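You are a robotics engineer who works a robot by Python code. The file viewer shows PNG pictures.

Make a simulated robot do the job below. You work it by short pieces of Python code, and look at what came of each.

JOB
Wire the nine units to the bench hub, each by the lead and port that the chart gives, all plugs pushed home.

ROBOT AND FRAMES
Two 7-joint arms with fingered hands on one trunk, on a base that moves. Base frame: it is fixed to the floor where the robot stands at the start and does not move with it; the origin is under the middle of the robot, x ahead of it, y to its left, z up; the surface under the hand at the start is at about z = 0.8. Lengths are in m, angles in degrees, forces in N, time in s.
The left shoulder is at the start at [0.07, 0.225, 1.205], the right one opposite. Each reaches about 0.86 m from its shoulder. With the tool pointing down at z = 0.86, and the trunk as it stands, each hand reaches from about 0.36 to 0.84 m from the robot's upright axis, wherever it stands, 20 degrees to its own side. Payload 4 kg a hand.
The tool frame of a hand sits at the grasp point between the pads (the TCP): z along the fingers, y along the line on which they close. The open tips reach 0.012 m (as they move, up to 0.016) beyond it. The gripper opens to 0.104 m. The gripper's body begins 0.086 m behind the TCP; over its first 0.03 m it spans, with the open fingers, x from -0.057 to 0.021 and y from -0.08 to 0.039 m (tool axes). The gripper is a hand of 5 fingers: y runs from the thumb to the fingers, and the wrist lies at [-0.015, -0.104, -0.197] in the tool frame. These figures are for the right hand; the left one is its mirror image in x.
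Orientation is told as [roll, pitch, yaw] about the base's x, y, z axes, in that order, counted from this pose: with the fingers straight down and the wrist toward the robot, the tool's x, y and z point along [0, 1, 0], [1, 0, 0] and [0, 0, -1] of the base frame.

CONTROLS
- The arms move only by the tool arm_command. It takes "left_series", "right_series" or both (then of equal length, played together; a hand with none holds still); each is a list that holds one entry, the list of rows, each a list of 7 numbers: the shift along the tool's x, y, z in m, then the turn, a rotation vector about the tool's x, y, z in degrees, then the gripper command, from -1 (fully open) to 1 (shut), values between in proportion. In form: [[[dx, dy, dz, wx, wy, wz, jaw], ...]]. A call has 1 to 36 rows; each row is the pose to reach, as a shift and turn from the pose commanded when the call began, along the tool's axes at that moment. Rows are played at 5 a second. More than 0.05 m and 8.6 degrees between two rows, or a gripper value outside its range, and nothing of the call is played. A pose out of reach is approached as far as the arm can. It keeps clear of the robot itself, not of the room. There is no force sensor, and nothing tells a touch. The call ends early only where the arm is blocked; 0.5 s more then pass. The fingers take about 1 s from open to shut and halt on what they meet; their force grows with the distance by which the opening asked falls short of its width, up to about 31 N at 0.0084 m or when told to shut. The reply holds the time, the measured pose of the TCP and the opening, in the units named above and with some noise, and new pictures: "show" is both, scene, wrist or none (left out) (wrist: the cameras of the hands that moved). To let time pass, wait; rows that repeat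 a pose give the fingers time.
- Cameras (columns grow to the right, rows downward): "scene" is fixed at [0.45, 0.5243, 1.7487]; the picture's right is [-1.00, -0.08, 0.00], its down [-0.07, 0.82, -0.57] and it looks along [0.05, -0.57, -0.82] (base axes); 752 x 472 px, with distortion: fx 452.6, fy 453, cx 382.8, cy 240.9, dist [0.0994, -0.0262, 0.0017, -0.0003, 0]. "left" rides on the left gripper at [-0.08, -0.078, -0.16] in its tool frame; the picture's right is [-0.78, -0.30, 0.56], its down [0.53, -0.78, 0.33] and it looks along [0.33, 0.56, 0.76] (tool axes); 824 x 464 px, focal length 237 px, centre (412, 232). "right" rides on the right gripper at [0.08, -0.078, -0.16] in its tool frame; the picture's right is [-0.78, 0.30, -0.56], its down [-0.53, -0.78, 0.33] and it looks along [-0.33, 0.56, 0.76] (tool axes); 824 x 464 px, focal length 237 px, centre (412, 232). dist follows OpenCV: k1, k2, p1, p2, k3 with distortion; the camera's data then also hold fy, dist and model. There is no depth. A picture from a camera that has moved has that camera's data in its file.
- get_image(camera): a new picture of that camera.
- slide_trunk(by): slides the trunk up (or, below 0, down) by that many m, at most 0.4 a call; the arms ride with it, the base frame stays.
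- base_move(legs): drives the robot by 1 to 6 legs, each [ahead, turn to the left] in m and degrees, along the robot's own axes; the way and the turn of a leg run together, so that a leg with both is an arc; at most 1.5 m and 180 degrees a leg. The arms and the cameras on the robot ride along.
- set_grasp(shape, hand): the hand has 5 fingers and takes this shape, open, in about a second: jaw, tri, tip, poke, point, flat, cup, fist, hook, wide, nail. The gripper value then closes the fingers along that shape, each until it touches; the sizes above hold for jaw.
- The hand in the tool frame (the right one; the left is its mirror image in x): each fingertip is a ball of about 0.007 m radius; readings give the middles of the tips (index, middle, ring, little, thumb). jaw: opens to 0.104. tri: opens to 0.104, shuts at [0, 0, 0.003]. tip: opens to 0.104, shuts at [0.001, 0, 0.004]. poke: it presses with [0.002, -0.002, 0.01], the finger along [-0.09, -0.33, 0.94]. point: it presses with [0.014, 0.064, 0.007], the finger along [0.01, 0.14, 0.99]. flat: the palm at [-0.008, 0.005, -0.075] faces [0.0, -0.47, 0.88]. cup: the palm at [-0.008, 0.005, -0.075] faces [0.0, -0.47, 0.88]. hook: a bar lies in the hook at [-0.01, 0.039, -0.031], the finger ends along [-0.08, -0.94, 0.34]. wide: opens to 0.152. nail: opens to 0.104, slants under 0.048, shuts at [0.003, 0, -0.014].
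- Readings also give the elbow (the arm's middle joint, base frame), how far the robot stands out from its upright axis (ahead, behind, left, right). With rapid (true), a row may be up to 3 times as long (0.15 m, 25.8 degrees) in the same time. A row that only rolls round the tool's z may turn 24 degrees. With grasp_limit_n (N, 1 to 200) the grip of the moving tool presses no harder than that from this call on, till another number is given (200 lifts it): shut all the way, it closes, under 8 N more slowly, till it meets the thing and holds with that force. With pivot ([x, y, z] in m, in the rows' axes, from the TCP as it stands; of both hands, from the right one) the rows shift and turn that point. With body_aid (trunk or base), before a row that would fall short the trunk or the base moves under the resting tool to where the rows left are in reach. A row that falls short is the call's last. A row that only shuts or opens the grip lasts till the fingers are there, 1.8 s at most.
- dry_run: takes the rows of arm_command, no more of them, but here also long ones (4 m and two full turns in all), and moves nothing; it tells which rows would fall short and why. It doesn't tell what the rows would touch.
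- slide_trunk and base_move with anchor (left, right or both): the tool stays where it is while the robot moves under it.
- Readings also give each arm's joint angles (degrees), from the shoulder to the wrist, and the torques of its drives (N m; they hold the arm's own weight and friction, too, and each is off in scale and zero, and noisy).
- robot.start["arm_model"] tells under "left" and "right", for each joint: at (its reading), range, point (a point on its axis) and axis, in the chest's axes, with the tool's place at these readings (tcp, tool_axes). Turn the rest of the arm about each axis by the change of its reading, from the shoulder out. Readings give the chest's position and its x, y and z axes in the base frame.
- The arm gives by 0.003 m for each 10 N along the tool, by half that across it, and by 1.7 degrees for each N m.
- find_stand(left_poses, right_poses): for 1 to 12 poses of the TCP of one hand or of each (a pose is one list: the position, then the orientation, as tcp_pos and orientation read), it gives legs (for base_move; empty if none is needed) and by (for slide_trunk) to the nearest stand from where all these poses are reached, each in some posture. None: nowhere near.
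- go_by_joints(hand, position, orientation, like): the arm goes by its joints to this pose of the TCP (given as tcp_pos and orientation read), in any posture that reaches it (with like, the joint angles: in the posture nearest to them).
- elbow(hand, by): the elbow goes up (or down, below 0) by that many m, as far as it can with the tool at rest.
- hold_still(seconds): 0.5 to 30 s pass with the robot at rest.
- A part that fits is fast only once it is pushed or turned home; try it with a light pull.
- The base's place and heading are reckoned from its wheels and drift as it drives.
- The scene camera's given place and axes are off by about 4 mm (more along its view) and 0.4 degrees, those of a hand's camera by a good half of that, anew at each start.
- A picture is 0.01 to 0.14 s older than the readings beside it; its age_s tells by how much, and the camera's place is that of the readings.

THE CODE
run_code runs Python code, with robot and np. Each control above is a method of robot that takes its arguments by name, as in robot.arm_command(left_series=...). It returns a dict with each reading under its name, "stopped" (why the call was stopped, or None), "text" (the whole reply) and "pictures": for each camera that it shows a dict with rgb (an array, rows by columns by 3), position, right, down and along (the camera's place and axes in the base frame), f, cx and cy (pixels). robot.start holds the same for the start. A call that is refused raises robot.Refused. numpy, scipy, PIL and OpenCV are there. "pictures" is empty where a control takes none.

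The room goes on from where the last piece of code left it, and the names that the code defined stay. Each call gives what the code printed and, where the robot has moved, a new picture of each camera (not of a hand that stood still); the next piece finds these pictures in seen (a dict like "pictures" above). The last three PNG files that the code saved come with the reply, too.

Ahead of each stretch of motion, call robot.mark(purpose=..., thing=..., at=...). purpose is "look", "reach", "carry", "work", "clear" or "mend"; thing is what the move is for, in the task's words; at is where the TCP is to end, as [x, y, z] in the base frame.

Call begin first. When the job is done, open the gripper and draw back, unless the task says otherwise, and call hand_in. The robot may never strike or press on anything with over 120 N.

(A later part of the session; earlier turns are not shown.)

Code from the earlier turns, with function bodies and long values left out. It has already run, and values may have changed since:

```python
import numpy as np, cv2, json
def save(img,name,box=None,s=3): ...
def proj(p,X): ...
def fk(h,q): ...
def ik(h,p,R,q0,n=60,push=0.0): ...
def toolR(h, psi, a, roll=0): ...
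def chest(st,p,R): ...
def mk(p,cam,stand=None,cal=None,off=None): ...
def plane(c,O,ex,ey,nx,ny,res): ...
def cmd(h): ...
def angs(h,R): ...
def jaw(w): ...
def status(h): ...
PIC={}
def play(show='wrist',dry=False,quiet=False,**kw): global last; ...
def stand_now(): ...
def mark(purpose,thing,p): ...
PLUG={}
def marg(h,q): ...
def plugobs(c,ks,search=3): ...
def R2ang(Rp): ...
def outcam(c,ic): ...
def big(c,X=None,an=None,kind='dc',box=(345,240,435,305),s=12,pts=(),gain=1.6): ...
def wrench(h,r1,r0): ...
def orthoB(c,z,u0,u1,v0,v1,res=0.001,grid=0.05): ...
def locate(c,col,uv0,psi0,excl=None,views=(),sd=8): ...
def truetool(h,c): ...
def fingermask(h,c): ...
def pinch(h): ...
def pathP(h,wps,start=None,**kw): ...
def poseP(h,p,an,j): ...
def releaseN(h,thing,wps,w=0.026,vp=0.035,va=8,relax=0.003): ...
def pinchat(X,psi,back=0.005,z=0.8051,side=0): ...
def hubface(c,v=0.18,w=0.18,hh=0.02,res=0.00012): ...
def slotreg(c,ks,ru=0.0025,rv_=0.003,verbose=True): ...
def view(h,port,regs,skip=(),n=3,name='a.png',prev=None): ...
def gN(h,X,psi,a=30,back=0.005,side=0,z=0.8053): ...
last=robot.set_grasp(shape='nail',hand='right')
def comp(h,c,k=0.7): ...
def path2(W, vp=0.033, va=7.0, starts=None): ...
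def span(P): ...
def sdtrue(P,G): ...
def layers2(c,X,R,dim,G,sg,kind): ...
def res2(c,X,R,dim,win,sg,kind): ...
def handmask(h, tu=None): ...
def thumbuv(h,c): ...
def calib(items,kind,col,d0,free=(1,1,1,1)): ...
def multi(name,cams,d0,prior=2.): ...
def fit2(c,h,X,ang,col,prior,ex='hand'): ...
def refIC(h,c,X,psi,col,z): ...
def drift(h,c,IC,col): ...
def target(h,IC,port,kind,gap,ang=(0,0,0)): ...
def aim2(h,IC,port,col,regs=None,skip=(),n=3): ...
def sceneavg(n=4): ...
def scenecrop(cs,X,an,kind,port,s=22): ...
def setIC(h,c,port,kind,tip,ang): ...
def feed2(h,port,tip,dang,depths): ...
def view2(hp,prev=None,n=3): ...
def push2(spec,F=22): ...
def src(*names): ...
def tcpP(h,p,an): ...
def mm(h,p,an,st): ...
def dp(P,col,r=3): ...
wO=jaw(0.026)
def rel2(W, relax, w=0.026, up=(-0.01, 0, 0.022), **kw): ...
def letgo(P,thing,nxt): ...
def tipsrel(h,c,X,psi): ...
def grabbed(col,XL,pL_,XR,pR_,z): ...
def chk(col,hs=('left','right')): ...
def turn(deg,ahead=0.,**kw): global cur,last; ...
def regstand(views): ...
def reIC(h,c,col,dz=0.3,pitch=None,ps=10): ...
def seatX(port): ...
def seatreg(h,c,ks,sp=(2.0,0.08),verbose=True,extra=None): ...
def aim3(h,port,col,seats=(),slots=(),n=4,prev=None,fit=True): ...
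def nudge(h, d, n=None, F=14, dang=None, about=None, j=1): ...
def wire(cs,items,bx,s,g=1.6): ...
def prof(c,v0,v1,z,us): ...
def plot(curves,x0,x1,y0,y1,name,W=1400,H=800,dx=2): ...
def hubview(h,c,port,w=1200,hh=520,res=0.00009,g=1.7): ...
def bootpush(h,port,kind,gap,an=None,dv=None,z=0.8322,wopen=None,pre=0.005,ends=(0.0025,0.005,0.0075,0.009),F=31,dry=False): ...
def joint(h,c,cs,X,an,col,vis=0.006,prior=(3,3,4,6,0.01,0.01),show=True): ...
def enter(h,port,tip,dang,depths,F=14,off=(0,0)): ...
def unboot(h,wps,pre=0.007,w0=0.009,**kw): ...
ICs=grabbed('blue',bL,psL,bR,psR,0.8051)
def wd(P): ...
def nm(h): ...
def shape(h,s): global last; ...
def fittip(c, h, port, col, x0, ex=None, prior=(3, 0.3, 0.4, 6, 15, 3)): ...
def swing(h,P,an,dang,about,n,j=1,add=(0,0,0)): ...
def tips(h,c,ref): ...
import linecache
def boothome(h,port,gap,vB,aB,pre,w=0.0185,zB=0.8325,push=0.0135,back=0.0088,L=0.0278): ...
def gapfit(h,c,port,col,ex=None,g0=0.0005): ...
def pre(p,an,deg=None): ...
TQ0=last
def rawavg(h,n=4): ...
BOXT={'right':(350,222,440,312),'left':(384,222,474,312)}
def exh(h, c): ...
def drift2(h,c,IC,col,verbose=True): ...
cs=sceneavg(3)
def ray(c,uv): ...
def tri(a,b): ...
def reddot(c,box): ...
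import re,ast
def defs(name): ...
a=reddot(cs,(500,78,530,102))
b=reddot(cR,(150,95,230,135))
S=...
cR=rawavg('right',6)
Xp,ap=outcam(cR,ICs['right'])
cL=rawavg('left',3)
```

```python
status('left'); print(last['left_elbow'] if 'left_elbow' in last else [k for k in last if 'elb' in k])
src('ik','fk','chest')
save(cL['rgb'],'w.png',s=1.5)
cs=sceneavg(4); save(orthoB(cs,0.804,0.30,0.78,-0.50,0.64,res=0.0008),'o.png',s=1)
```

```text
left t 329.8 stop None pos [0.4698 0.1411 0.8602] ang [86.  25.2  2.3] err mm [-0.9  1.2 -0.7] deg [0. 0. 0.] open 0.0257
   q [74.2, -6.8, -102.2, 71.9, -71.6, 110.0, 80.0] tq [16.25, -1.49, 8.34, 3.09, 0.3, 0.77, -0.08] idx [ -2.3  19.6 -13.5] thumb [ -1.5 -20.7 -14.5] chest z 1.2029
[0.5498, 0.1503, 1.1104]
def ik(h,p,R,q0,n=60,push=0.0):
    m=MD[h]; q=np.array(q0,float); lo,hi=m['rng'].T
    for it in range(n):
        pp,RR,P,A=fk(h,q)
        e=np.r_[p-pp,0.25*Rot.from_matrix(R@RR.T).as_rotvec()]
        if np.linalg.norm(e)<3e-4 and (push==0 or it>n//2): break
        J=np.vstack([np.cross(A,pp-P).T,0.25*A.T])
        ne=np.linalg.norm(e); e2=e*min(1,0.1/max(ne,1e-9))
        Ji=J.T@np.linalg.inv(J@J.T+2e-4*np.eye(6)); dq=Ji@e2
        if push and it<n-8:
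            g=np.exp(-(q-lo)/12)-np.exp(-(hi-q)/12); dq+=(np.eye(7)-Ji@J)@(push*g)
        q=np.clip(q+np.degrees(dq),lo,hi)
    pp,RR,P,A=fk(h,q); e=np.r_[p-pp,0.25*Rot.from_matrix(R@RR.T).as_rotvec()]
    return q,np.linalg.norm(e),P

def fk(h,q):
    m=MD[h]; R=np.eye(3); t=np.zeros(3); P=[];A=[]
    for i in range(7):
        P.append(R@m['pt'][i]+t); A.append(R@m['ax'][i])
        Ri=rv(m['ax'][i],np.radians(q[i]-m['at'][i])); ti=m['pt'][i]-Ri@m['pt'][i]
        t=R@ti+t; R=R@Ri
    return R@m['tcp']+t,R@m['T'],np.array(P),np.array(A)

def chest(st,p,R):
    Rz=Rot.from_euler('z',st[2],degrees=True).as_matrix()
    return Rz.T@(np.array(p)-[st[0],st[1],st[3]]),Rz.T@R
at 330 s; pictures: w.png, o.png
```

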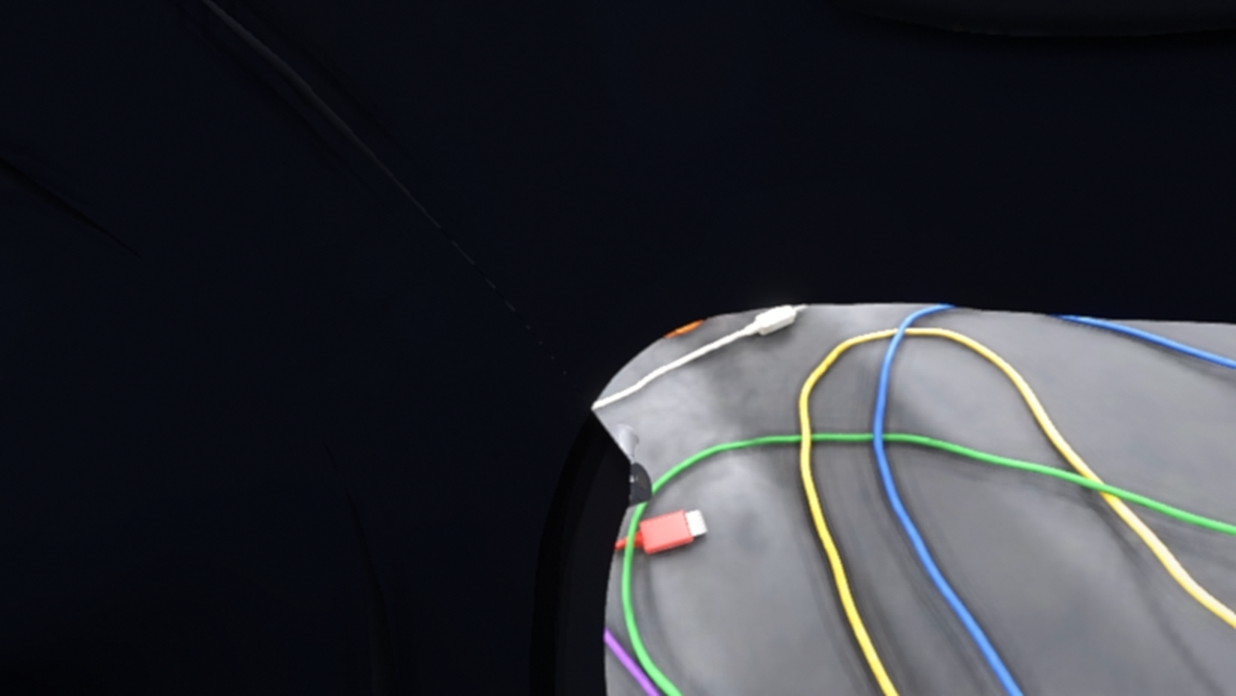

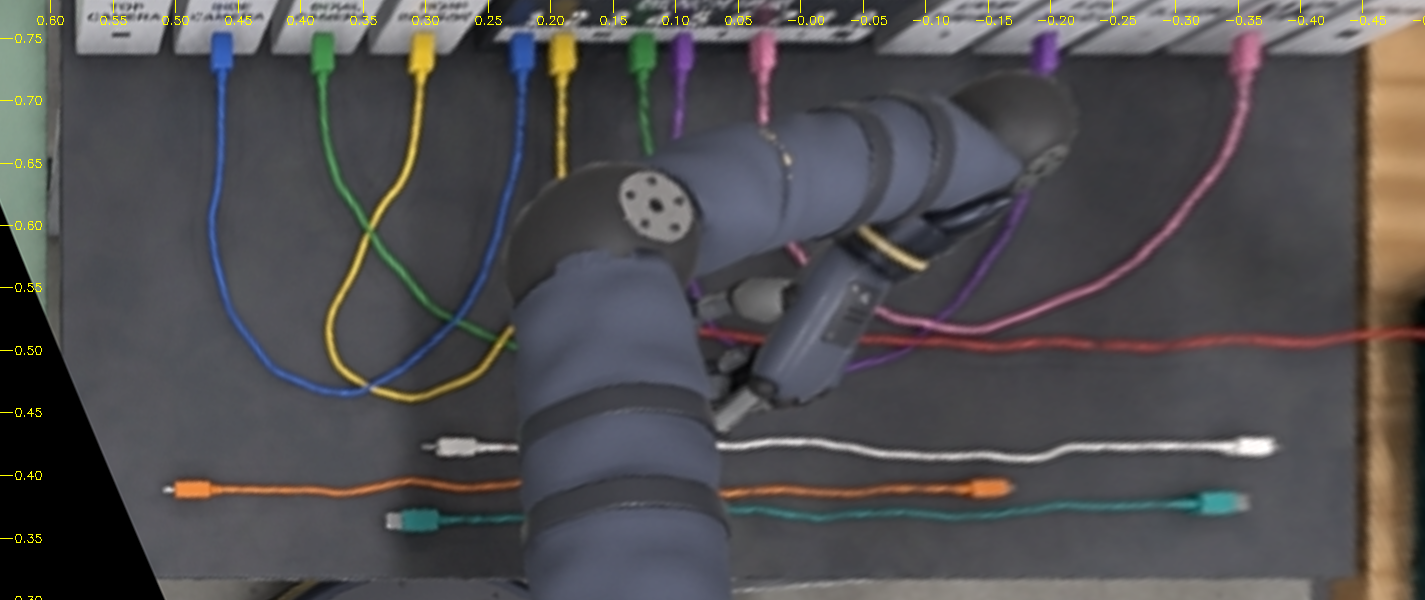

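```python
def camgap(h,q):
    p,R,P,A=fk(h,q); C=p+R@np.array([0.08 if h=='right' else -0.08,-0.078,-0.16]); E,W=P[3],P[5]; t=np.clip((C-E)@(W-E)/((W-E)@(W-E)),0,1); return round(float(np.linalg.norm(C-E-t*(W-E))),3)
def post(h,p,an,q0=None,push=0.,st=None):
    st=st or stand_now(); q,e,P=ik(h,*chest(st,tcpP(h,p,an),toolR(h,*an)),last[h+'_joint angles'] if q0 is None else q0,n=80,push=push); return np.round(q).astype(int).tolist(),round(e,4),'marg',marg(h,q),'camgap',camgap(h,q),'elbow z',round(P[3][2]+st[3],3)
print('now',camgap('left',np.array(last['left_joint angles'])),camgap('right',np.array(last['right_joint angles'])))
for nme,p_,an_ in(('green',(0.492,0.185,0.805),(92,25,2)),('green',(0.492,0.185,0.805),(92,12,2)),('green',(0.492,0.185,0.805),(80,5,2)),('green up',(0.50,0.22,0.85),(85,10,2)),('L',(0.523,0.131,0.805),(86,24,2)),('L',(0.523,0.131,0.805),(86,30,2)),('L up',(0.523,0.131,0.84),(86,24,2))):
    print(nme,an_,post('left',p_,an_),'\n      ',post('left',p_,an_,push=0.3))
def cordpts(c,col,z,box,step=0.01):
    u0,u1,v0,v1=box; res=0.0004; im=plane(c,[(u0+u1)/2,(v0+v1)/2,z],[0,-1,0],[-1,0,0],int((v1-v0)/res),int((u1-u0)/res),res).astype(float)
    m={'green':(im[...,1]-np.maximum(im[...,0],im[...,2]))>40}[col]; out=[]
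    for v in np.arange(v0+step/2,v1,step):
        x=int((v1-v)/res); ys=np.nonzero(m[:,x])[0]
        if len(ys): out.append((round(u1-ys.mean()*res,4),round(v,3)))
    return out
print(cordpts(cL,'green',0.8035,(0.46,0.54,0.135,0.225)))
rL,aL_=locate(cL,'red',(0.523,0.136),83)
```

```text
now 0.026 0.09
green (92, 25, 2) ([69, -2, -106, 64, -77, 105, 72], np.float64(0.0), 'marg', 10.1, 'camgap', 0.041, 'elbow z', np.float64(1.08)) 
       ([76, -4, -117, 64, -66, 98, 70], np.float64(0.0001), 'marg', 17.2, 'camgap', 0.05, 'elbow z', np.float64(1.113))
green (92, 12, 2) ([69, 6, -101, 72, -76, 99, 67], np.float64(0.0), 'marg', 16.4, 'camgap', 0.054, 'elbow z', np.float64(1.079)) 
       ([76, 4, -112, 72, -66, 91, 64], np.float64(0.0001), 'marg', 23.9, 'camgap', 0.063, 'elbow z', np.float64(1.115))
green (80, 5, 2) ([69, 7, -101, 76, -79, 99, 55], np.float64(0.0), 'marg', 15.8, 'camgap', 0.068, 'elbow z', np.float64(1.081)) 
       ([77, 4, -113, 76, -68, 91, 53], np.float64(0.0001), 'marg', 24.2, 'camgap', 0.076, 'elbow z', np.float64(1.12))
green up (85, 10, 2) ([74, 12, -100, 81, -75, 103, 62], np.float64(0.0), 'marg', 11.9, 'camgap', 0.056, 'elbow z', np.float64(1.108)) 
       ([85, 8, -115, 81, -62, 92, 58], np.float64(0.0001), 'marg', 23.0, 'camgap', 0.069, 'elbow z', np.float64(1.163))
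L (86, 24, 2) ([68, -16, -107, 44, -79, 109, 61], np.float64(0.0001), 'marg', 6.2, 'camgap', 0.056, 'elbow z', np.float64(1.08)) 
       ([72, -17, -115, 44, -70, 105, 59], np.float64(0.0), 'marg', 5.7, 'camgap', 0.059, 'elbow z', np.float64(1.097))
L (86, 30, 2) ([67, -20, -110, 38, -80, 112, 61], np.float64(0.0002), 'marg', 2.6, 'camgap', 0.054, 'elbow z', np.float64(1.078)) 
       ([69, -22, -117, 38, -72, 109, 60], np.float64(0.0), 'marg', 1.5, 'camgap', 0.056, 'elbow z', np.float64(1.089))
L up (86, 24, 2) ([72, -13, -104, 51, -77, 111, 65], np.float64(0.0), 'marg', 4.1, 'camgap', 0.049, 'elbow z', np.float64(1.099)) 
       ([78, -16, -117, 51, -64, 104, 62], np.float64(0.0003), 'marg', 7.4, 'camgap', 0.054, 'elbow z', np.float64(1.128))
[(np.float64(0.4986), np.float64(0.14)), (np.float64(0.4952), np.float64(0.15)), (np.float64(0.4932), np.float64(0.16)), (np.float64(0.4922), np.float64(0.17)), (np.float64(0.4916), np.float64(0.18)), (np.float64(0.4924), np.float64(0.19)), (np.float64(0.4952), np.float64(0.2)), (np.float64(0.4978), np.float64(0.21)), (np.float64(0.5006), np.float64(0.22))]
red [0.5224 0.1367 0.8051] 82.3 [0.06 0.03 0.16] 0.13
at 330 s; pictures: none, as the robot has not moved
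```

```python
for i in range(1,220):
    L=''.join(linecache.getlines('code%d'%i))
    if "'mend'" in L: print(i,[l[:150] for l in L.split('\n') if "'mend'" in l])
cL=rawavg('left',8)
save(big(cL,box=(385,290,505,420),s=8,gain=1.0),'a.png',s=1)
```

```text
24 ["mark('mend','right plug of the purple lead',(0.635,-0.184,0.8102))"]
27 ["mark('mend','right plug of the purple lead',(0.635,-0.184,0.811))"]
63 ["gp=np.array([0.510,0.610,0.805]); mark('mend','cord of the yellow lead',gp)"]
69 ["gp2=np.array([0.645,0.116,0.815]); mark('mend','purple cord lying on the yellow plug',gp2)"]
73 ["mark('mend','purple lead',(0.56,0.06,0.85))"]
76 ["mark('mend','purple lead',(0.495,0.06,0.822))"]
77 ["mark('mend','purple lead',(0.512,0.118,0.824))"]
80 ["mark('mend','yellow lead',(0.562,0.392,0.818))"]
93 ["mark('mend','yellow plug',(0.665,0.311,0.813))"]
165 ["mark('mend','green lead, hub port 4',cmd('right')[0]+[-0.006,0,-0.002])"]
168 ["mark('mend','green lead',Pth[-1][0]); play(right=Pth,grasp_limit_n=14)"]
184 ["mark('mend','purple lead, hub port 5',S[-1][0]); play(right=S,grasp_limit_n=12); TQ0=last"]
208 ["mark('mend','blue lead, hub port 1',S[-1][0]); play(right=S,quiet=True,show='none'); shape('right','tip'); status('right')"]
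at 330 s; pictures: a.png
```

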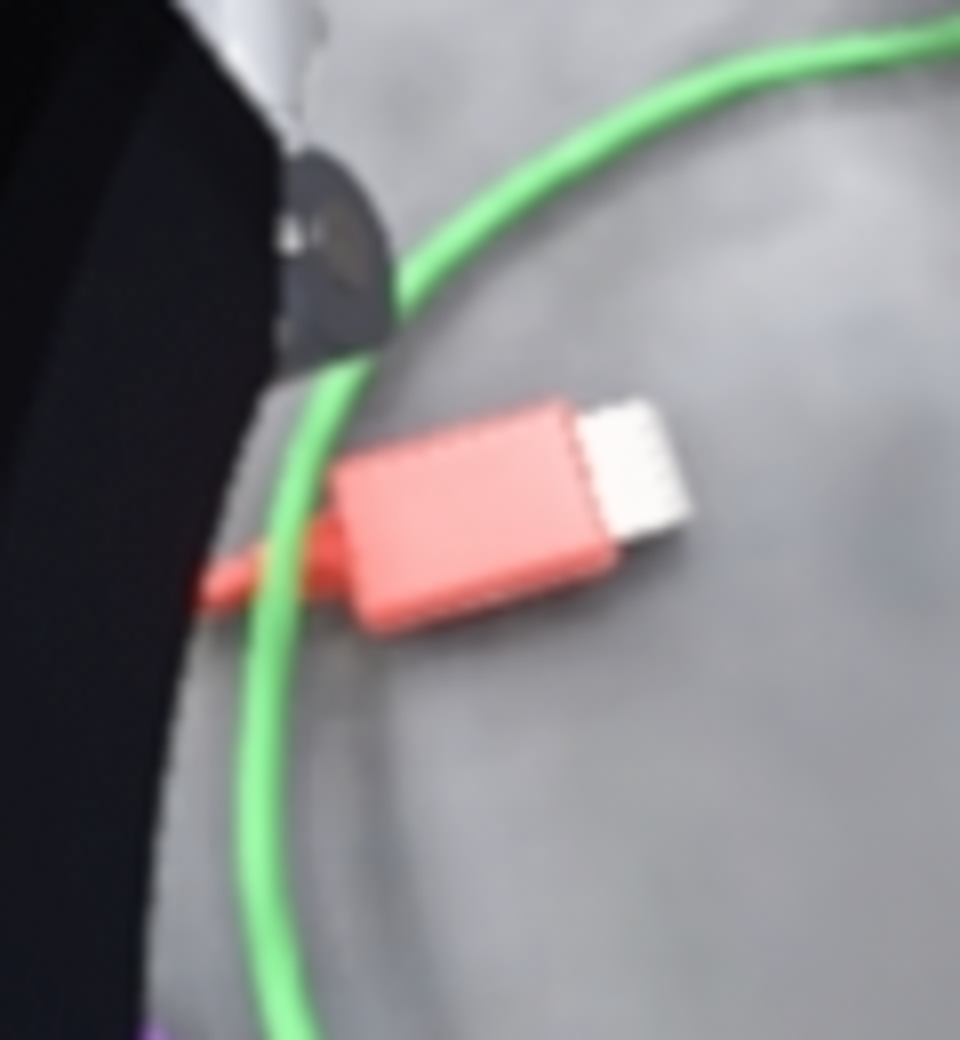

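```python
gG=np.array([0.4918,0.181,0.8046])+comp('left',cL); aG=(88,13,2)
S=pathP('left',[(gG+[-0.002,-0.004,0.030],aG,jaw(0.018)),(gG,aG,jaw(0.018))],vp=0.018,va=5)
d=play(left=S,dry=True)
mark('mend','green cord caught on the red plug',S[-1][0]); play(left=S)
cL=rawavg('left',4); tips('left',cL,np.array([0.4918,0.181,0.8031])); print(camgap('left',np.array(last['left_joint angles'])))
p,Rt=truetool('left',cL); T_=[p+Rt@np.array(last['left_fingertips'][i]) for i in(0,4)]
save(big(cL,box=(340,200,520,380),s=6,gain=1.0,pts=T_),'a.png',s=1)
```

```text
7 rows: every row is in reach
left fingertips at the last pose, as now bent (base frame): [[0.506, 0.02, 0.805], [0.523, -0.006, 0.835], [0.52, -0.023, 0.839], [0.517, -0.035, 0.842], [0.544, 0.006, 0.804]]
left t 331.7 stop None pos [0.4923 0.1829 0.7932] ang [88.  13.1  1.7] err mm [-0.7  1.4  3.2] deg [ 0.1 -0.3  0. ] open 0.0174
   q [70.2, 3.5, -103.3, 71.9, -76.1, 99.4, 65.3] tq [13.9, -0.73, 5.32, 2.97, -0.01, 0.05, -0.21] idx [ -2.7  17.1 -13.4] thumb [ -3.3 -15.8 -15.9] chest z 1.2025
left tips [[-17.8, 1.3, 4.5], [15.2, 0.1, 6.0]] true-cmd [-2.3  0.6  3.4] open 0.0174 force [ 0.5 -1.   8.9]
0.055
at 332 s; pictures: scene, left, a.png
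```

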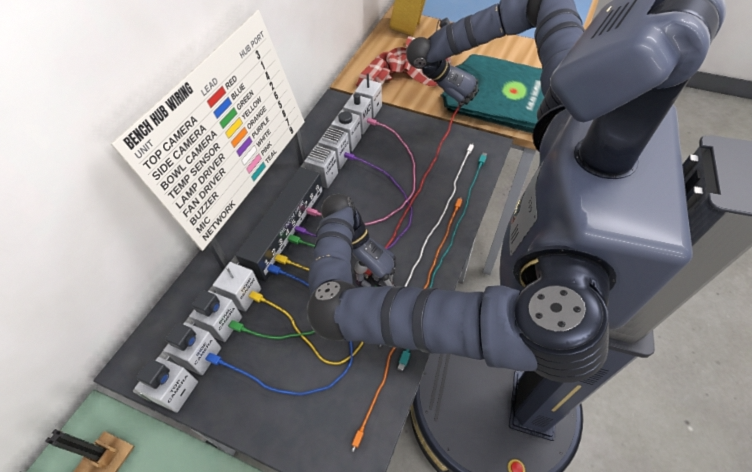

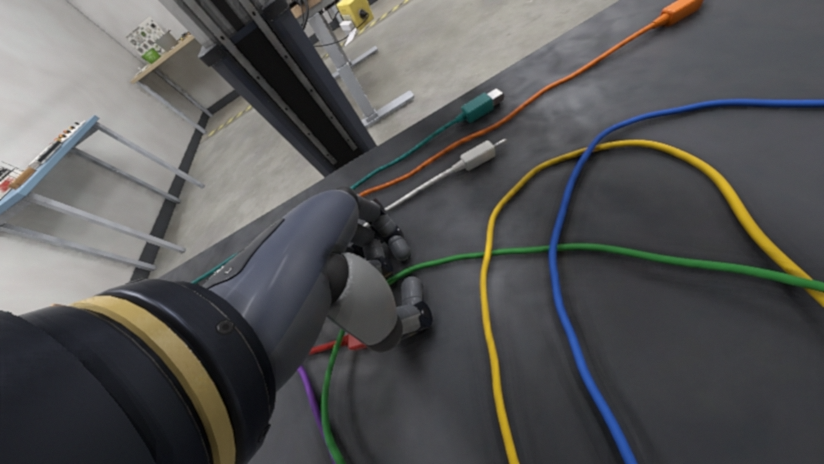

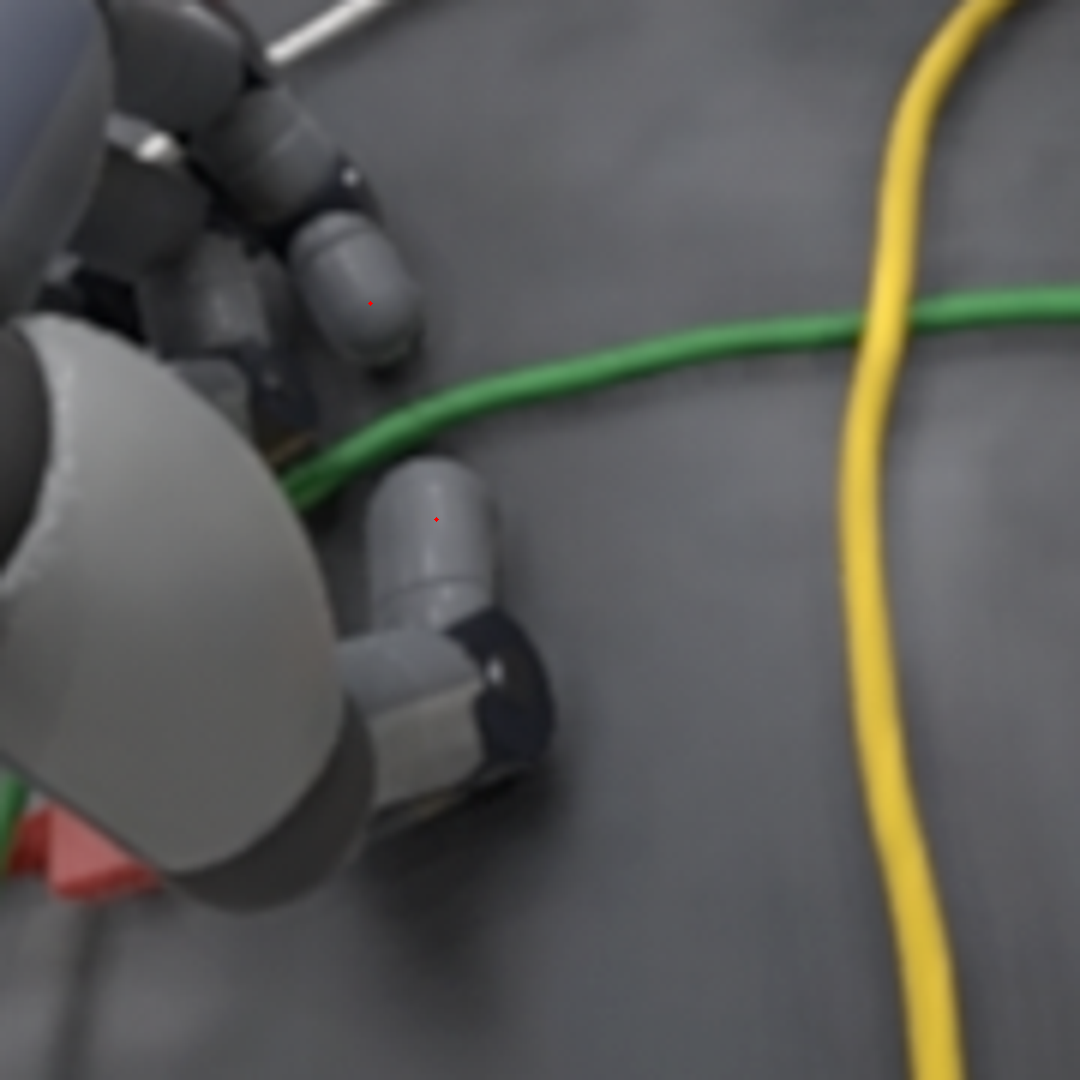

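```python
g1=gG+[0.001,0,0.0012]; jc=jaw(0.0005)
S=[poseP('left',g1,aG,jaw(0.008)),poseP('left',g1,aG,jc),poseP('left',g1,aG,jc)]
S+=pathP('left',[(g1+[0.002,0,0.016],aG,jc),(g1+[0.006,0.002,0.040],aG,jc)],start=S[-1],vp=0.010)
play(left=S,grasp_limit_n=5)
cL=rawavg('left',3); cs=sceneavg(3)
save(np.hstack([big(cL,box=(260,190,560,440),s=3,gain=1.1),big(cs,box=(300,210,425,335),s=6,gain=1.1)]),'a.png',s=1); print(wrench('right',last,TQ0))
```

```text
left t 335.2 stop None pos [0.4994 0.1837 0.8306] ang [88.1 13.   1.8] err mm [-0.6  0.2 -0.6] deg [-0.  -0.2  0.1] open 0.0
   q [73.7, 4.8, -101.1, 75.1, -73.4, 102.3, 67.3] tq [16.83, -0.04, 8.03, 3.88, 0.34, 0.78, -0.06] idx [ -3.8   6.3 -12.2] thumb [ -3.1  -6.5 -15.4] chest z 1.2024
(array([-0.8,  1.1,  0. ]), array([0.6, 0.6, 0.8]))
at 335 s; pictures: scene, left, a.png
```

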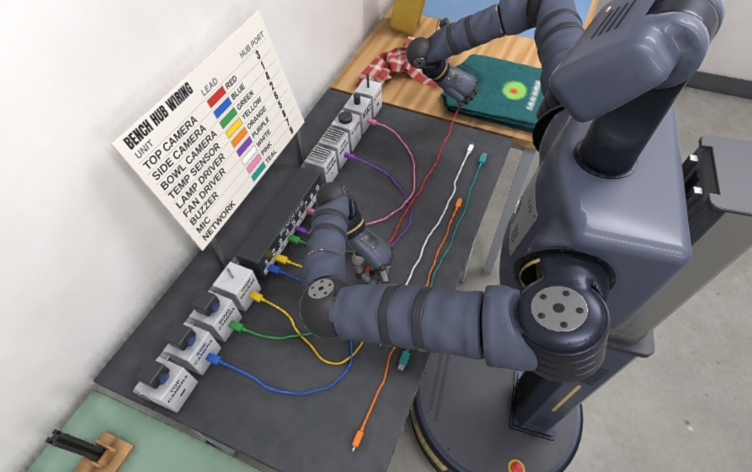

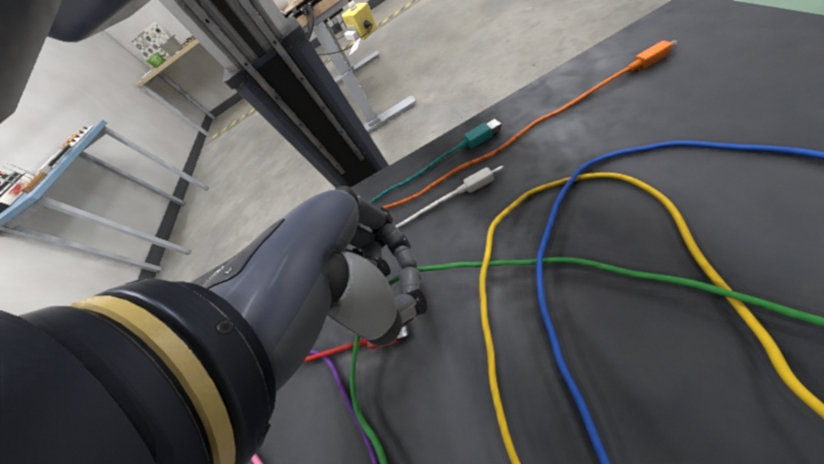

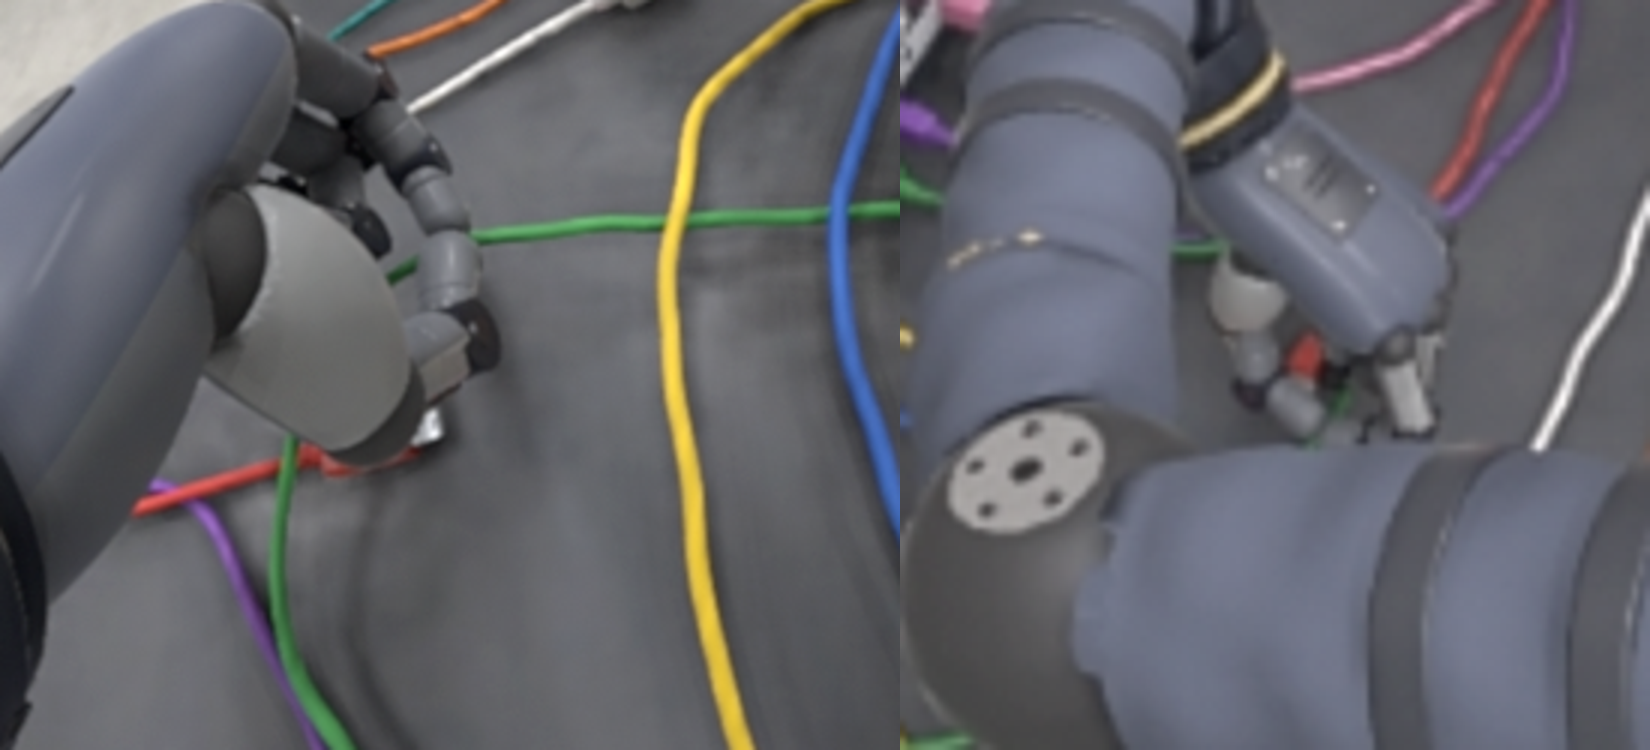

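```python
S=pathP('left',[((0.494,0.215,0.852),(90,13,2),jc),((0.478,0.250,0.842),(93,13,2),jc)],vp=0.014)
d=play(left=S,dry=True)
mark('mend','green cord caught on the red plug',S[-1][0]); play(left=S,grasp_limit_n=5)
cL=rawavg('left',3); cs=sceneavg(3)
save(np.hstack([big(cL,box=(240,190,560,464),s=3,gain=1.1),big(cs,box=(280,200,417,337),s=6,gain=1.1)]),'a.png',s=1); print(wrench('right',last,TQ0)[0],wrench('left',last,TQ0)[0])
```

```text
7 rows: every row is in reach
left fingertips at the last pose, as now bent (base frame): [[0.526, 0.088, 0.84], [0.531, 0.064, 0.877], [0.529, 0.047, 0.881], [0.527, 0.035, 0.883], [0.539, 0.083, 0.842]]
left t 337.0 stop None pos [0.4765 0.2506 0.8264] ang [92.9 12.9  1.9] err mm [-1.  -0.3 -1. ] deg [-0.1 -0.1 -0.1] open 0.0
   q [73.7, 18.1, -101.5, 87.2, -73.8, 99.2, 70.1] tq [17.03, 0.98, 8.33, 3.23, 0.33, 0.84, -0.09] idx [ -3.8   6.3 -12.2] thumb [ -3.   -8.6 -15. ] chest z 1.2024
[-0.8  1.  -0.3] [-1.6 -1.1 -0.7]
at 337 s; pictures: scene, right, left, a.png
```

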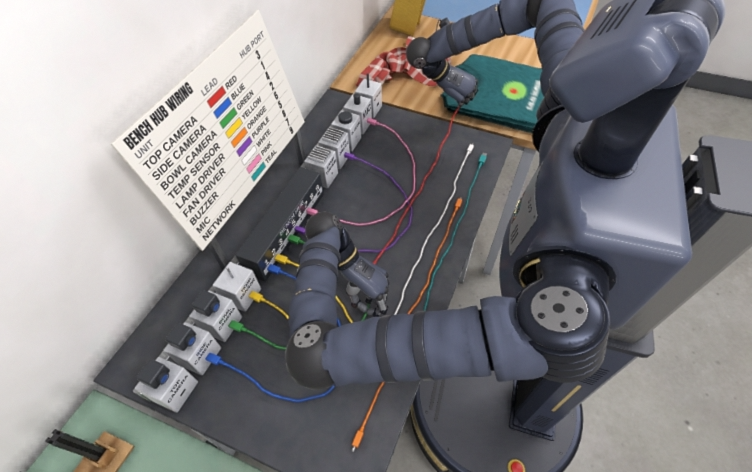

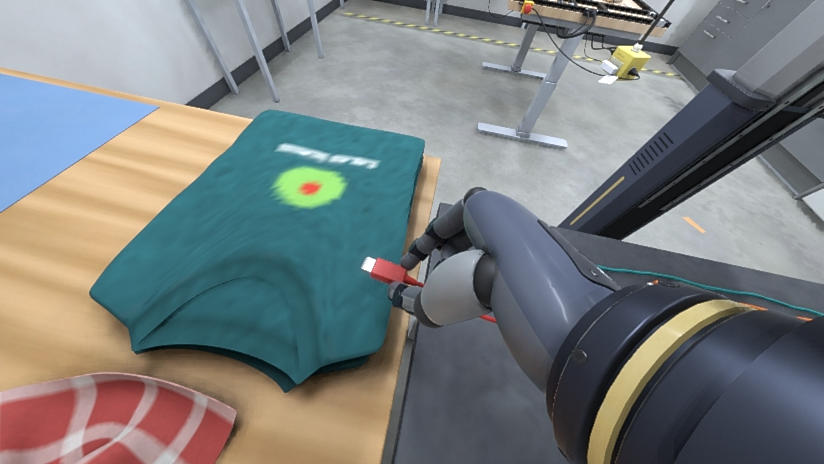

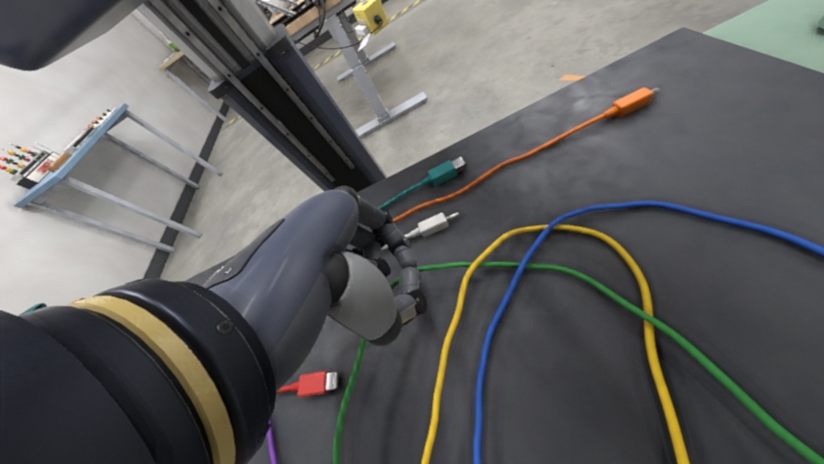

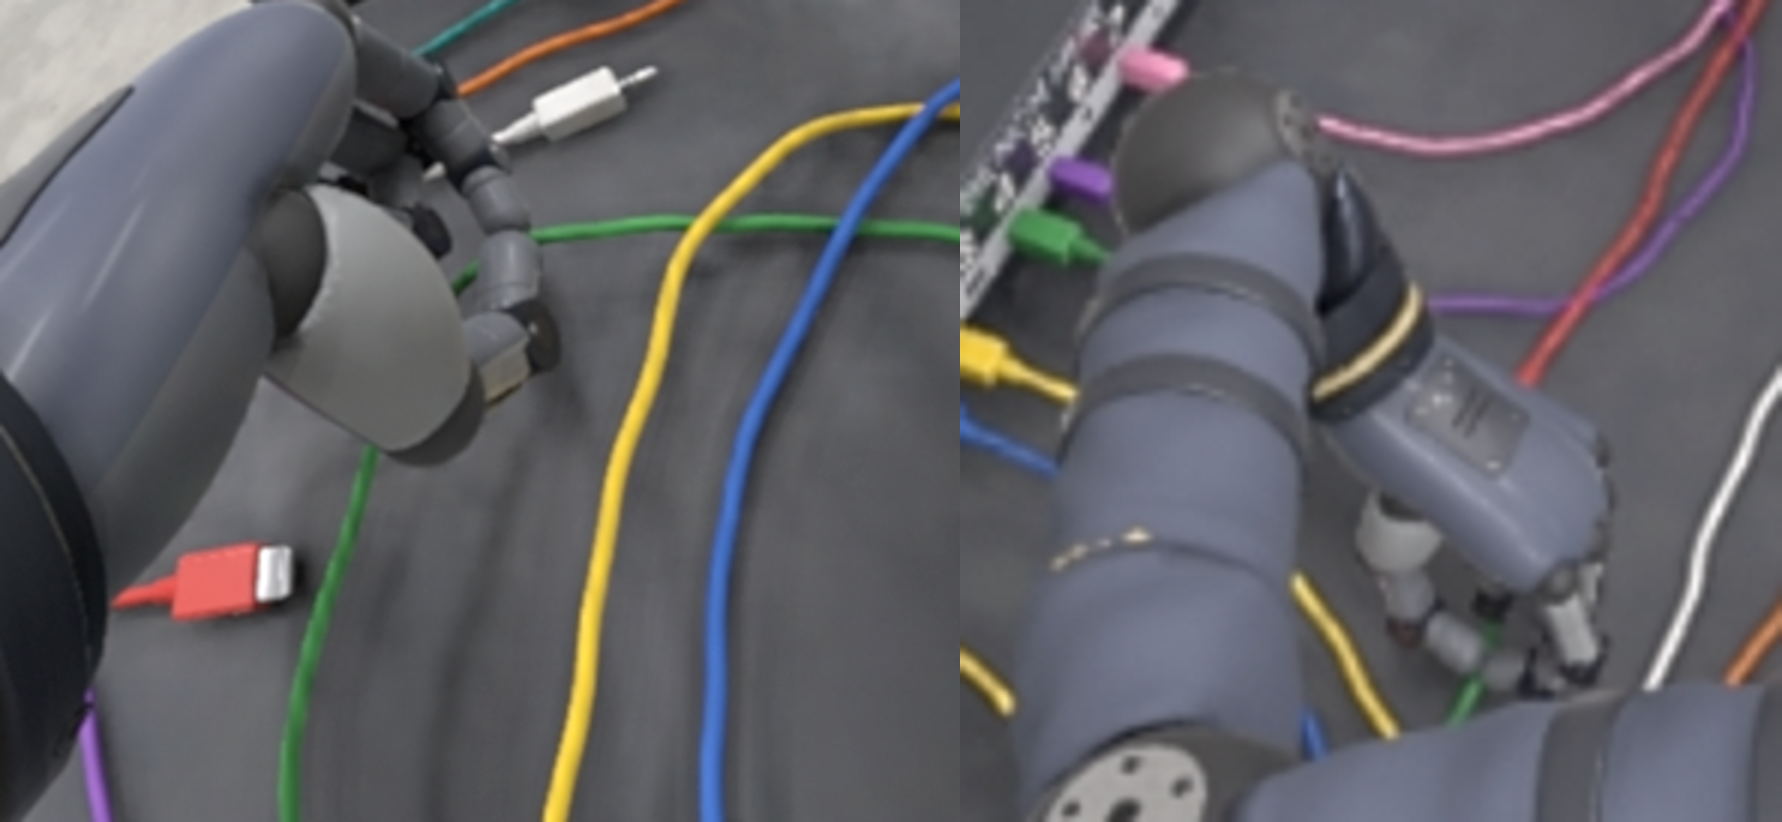

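```python
cL=rawavg('left',4); rL,aL_=locate(cL,'red',(0.522,0.137),83); print(plugobs(cL,['tealL','orangeL']),proj(cL,[PLUG['tealL']['X'],PLUG['orangeL']['X']]))
regstand([('left',PIC['left'],plugobs(cL,['tealL','orangeL']))]); cL=mk(PIC['left'],'left'); rL,aL_=locate(cL,'red',rL,aL_[0])
cR=rawavg('right',4); o=drift2('right',cR,ICs['right'],'red')
for a_ in(20,22,24,26):
    G=gN('left',rL,aL_[0],a=a_,back=0.005); print(a_,post('left',*G),post('left',*G,push=0.3)[2:],post('left',G[0]+[0,0,0.03],G[1])[2:])
```

```text
red [0.5241 0.1327 0.8051] 82.1 [0.08 0.03 0.2 ] 0.054
{'tealL': array([442.16730117, 173.09735618]), 'orangeL': array([631.20370942, 102.51073241])} [[439.85147169 173.46213172]
 [627.5700473  103.57393831]]
left [ 0.03  0.05  0.1  -0.   -0.    0.  ] {'tealL': [-0.01, 0.0], 'orangeL': [0.0, -0.01]}
stand [-2.14  0.1  -0.2 ] [1.28 1.16 0.17]
red [0.5226 0.1299 0.8051] 82.0 [0.08 0.03 0.2 ] 0.054
   shift [0.2 1.  0. ] turn [0.5 0.  0. ] [0.2 0.  0. ] 0.075
   shift [0.2 1.1 0.2] turn [1.1 1.6 0. ] [0.4 1.  0. ] 0.075
   shift [0.2 1.1 0.2] turn [1.  1.6 3.9] [0.4 0.9 1.1] 0.073
20 ([69, -14, -106, 47, -77, 107, 59], np.float64(0.0), 'marg', 8.5, 'camgap', 0.059, 'elbow z', np.float64(1.084)) ('marg', 7.3, 'camgap', 0.062, 'elbow z', np.float64(1.1)) ('marg', 6.8, 'camgap', 0.053, 'elbow z', np.float64(1.1))
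22 ([69, -16, -107, 45, -78, 108, 59], np.float64(0.0), 'marg', 7.2, 'camgap', 0.058, 'elbow z', np.float64(1.083)) ('marg', 6.0, 'camgap', 0.061, 'elbow z', np.float64(1.098)) ('marg', 5.8, 'camgap', 0.052, 'elbow z', np.float64(1.099))
24 ([68, -17, -108, 43, -78, 109, 60], np.float64(0.0), 'marg', 5.7, 'camgap', 0.057, 'elbow z', np.float64(1.083)) ('marg', 4.6, 'camgap', 0.06, 'elbow z', np.float64(1.096)) ('marg', 4.8, 'camgap', 0.051, 'elbow z', np.float64(1.099))
26 ([68, -19, -109, 41, -78, 110, 60], np.float64(0.0001), 'marg', 4.3, 'camgap', 0.057, 'elbow z', np.float64(1.082)) ('marg', 3.2, 'camgap', 0.059, 'elbow z', np.float64(1.093)) ('marg', 3.7, 'camgap', 0.05, 'elbow z', np.float64(1.098))
at 337 s; pictures: none, as the robot has not moved
```

```python
pl=pinch('left'); aL=tuple(angs('left',cmd('left')[1])); pd=np.array([pl[0]+0.001,pl[1]+0.004,0.8125]); psL=82.0
S1=pathP('left',[(pd,aL,jc)],vp=0.012); S1+=[poseP('left',pd,aL,jaw(0.014))]
GL=gN('left',rL,psL,a=25,back=0.005)
S2=pathP('left',[(pd+[0,-0.002,0.020],aL,jaw(0.016)),((0.503,0.19,0.852),(87,19,2),wO),(GL[0]+[0,0,0.026],GL[1],wO)],start=S1[-1],vp=0.025)
pr=pinch('right'); aR=tuple(angs('right',cmd('right')[1]))
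SR=pathP('right',[(pr+[0.003,0.018,-0.004],aR,1)],vp=0.008)
d=play(left=S1+S2,right=SR,dry=True)
play(left=S1,quiet=True,show='none',grasp_limit_n=5)
mark('reach','red lead',GL[0]); play(left=S2,right=SR,grasp_limit_n=10); TQ0=last
cL=rawavg('left',4); rL,aL_=locate(cL,'red',rL,psL,excl=fingermask('left',cL)); print(comp('left',cL,1),camgap('left',np.array(last['left_joint angles'])))
save(orthoB(cL,0.804,0.42,0.64,0.02,0.32,res=0.0003),'a.png',s=1)
```

```text
13 rows: every row is in reach
left fingertips at the last pose, as now bent (base frame): [[0.532, -0.041, 0.83], [0.53, -0.073, 0.861], [0.526, -0.089, 0.862], [0.522, -0.101, 0.862], [0.544, -0.049, 0.832]]
right fingertips at the last pose, as now bent (base frame): [[0.31, -0.584, 0.884], [0.34, -0.556, 0.933], [0.349, -0.541, 0.93], [0.355, -0.53, 0.929], [0.335, -0.596, 0.885]]
left t 340.7 stop None pos [0.5204 0.129  0.8165] ang [85.4 24.9  2.1] err mm [-1.3  0.1 -0.7] deg [-0.1  0.1 -0.1] open 0.0256
   q [69.8, -15.2, -104.1, 48.1, -79.0, 111.7, 63.7] tq [17.2, -2.61, 5.84, 3.41, 0.07, 0.85, 0.05] idx [ -1.4  19.9 -12.8] thumb [ -1.5 -20.5 -15.8] chest z 1.2025
right t 340.7 stop None pos [ 0.4883 -0.4559  0.8872] ang [-96.1  30.1   0.7] err mm [-0.3 -0.6  1.2] deg [-0.1 -0.2  0. ] open 0.0109
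   q [96.4, 78.7, -125.1, 90.1, -95.9, 106.4, 35.6] tq [8.24, -2.45, 8.2, 0.13, -0.1, 0.69, -0.04] idx [ 0.7 13.   4.2] thumb [  0.9 -15.1   3.8] chest z 1.2025
red [0.5232 0.1408 0.8051] 81.9 [0.06 0.05 0.3 ] 0.064
[ 0.00161782 -0.00152272 -0.        ] 0.05
at 341 s; pictures: scene, right, left, a.png
```

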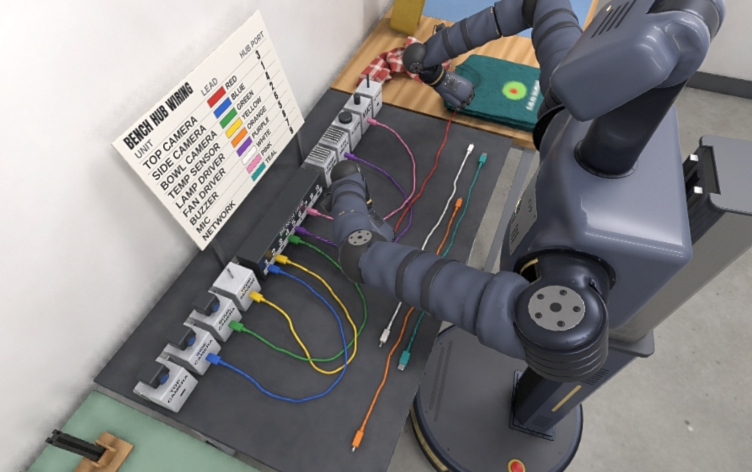

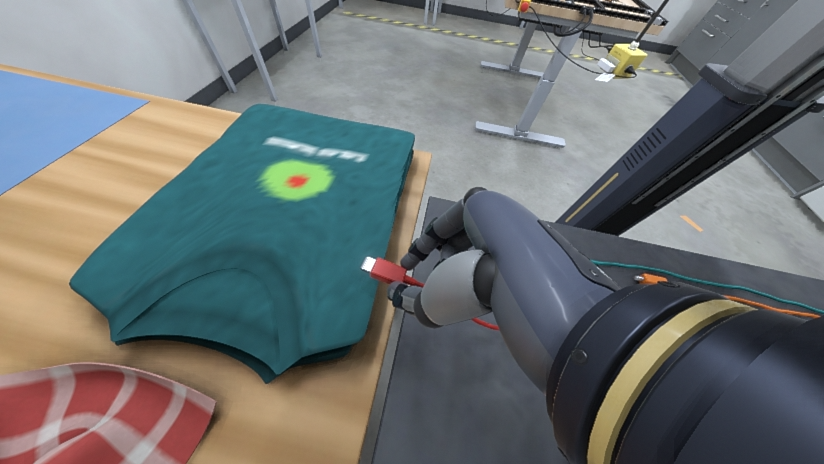

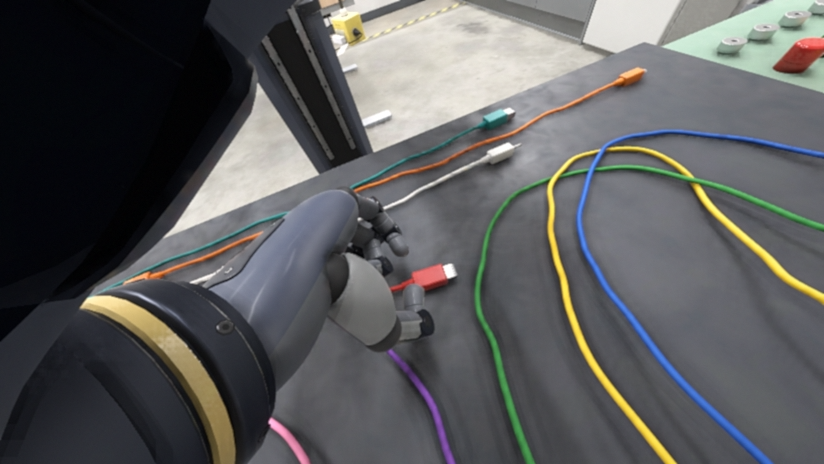

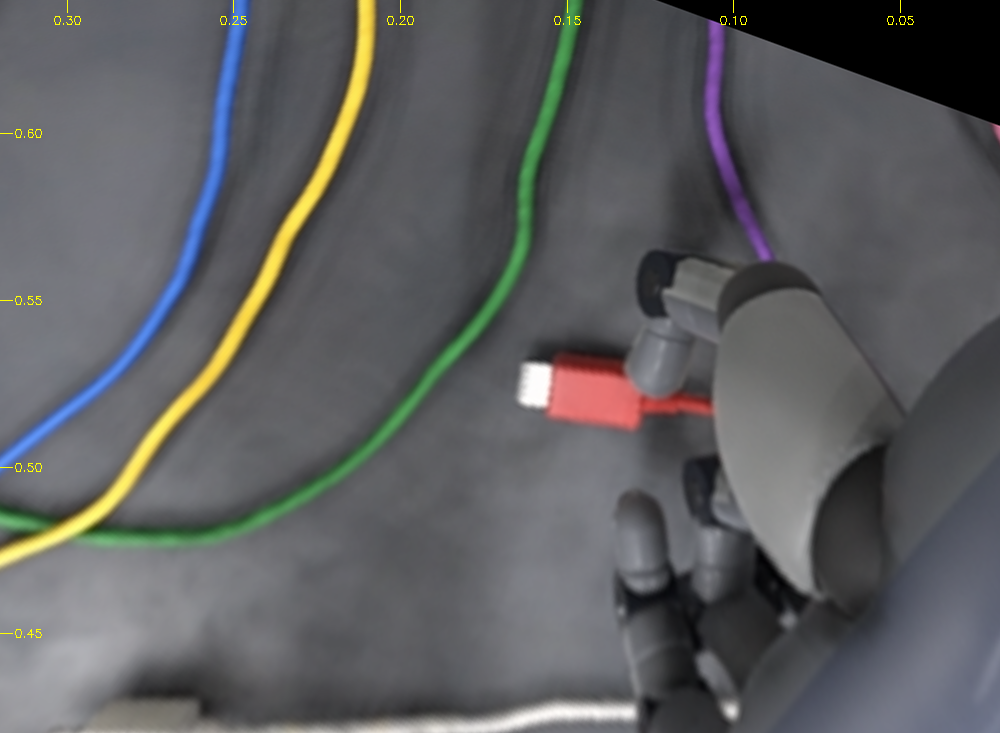

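```python
psL=aL_[0]; GL=gN('left',rL,psL,a=25,back=0.0055,z=0.8056); gl=GL[0]+comp('left',cL)
S=pathP('left',[(gl+[0,-0.001,0.010],GL[1],wO),(gl,GL[1],wO)],vp=0.010)
d=play(left=S,dry=True); play(left=S,quiet=True)
cL=rawavg('left',4); rL,aL_=locate(cL,'red',rL,psL,excl=fingermask('left',cL)); tipsrel('left',cL,rL,aL_[0]); status('left')
cR=rawavg('right',4); o=drift2('right',cR,ICs['right'],'red'); Xp,ap=outcam(cR,ICs['right']); tipsrel('right',cR,Xp,ap[0])
save(np.hstack([big(cL,rL,aL_,'usb',box=(374,222,464,312),s=8,gain=1.1),big(cR,Xp,ap,'usb',box=BOXT['right'],s=8,gain=1.1)]),'a.png',s=1)
```

```text
5 rows: every row is in reach
left fingertips at the last pose, as now bent (base frame): [[0.522, -0.03, 0.805], [0.536, -0.062, 0.831], [0.532, -0.08, 0.831], [0.528, -0.093, 0.832], [0.56, -0.047, 0.805]]
red [0.5245 0.1401 0.8051] 80.7 [0.05 0.04 0.24] 0.046
left index [-8.5 20.4  0.9] thumb [ -4.8 -19.7   2.9] force [1.6 0.6 7.4]
left t 342.0 stop None pos [0.5222 0.137  0.7945] ang [85.2 24.9  1.9] err mm [-1.2 -1.3  3. ] deg [-0.1 -0.1 -0.2] open 0.0256
   q [66.3, -15.1, -102.1, 45.2, -84.6, 111.7, 61.2] tq [14.04, -3.15, 4.7, 3.41, 0.16, -0.07, -0.2] idx [ -1.4  19.9 -12.8] thumb [ -3.2 -20.3 -15.5] chest z 1.2006
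   shift [ 0.1  0.6 -0. ] turn [ 0.6 -0.   0. ] [0.3 0.  0. ] 0.142
   shift [ 0.1  0.6 -0. ] turn [0.3 0.1 0. ] [0.4 1.  0. ] 0.143
   shift [0.  0.7 0. ] turn [0.3 0.3 3.9] [0.4 0.9 0.8] 0.141
right index [-11.3 -13.7   0.2] thumb [-11.4  14.4   1. ] force [0.1 0.2 0.8]
at 342 s; pictures: scene, left, a.png
```

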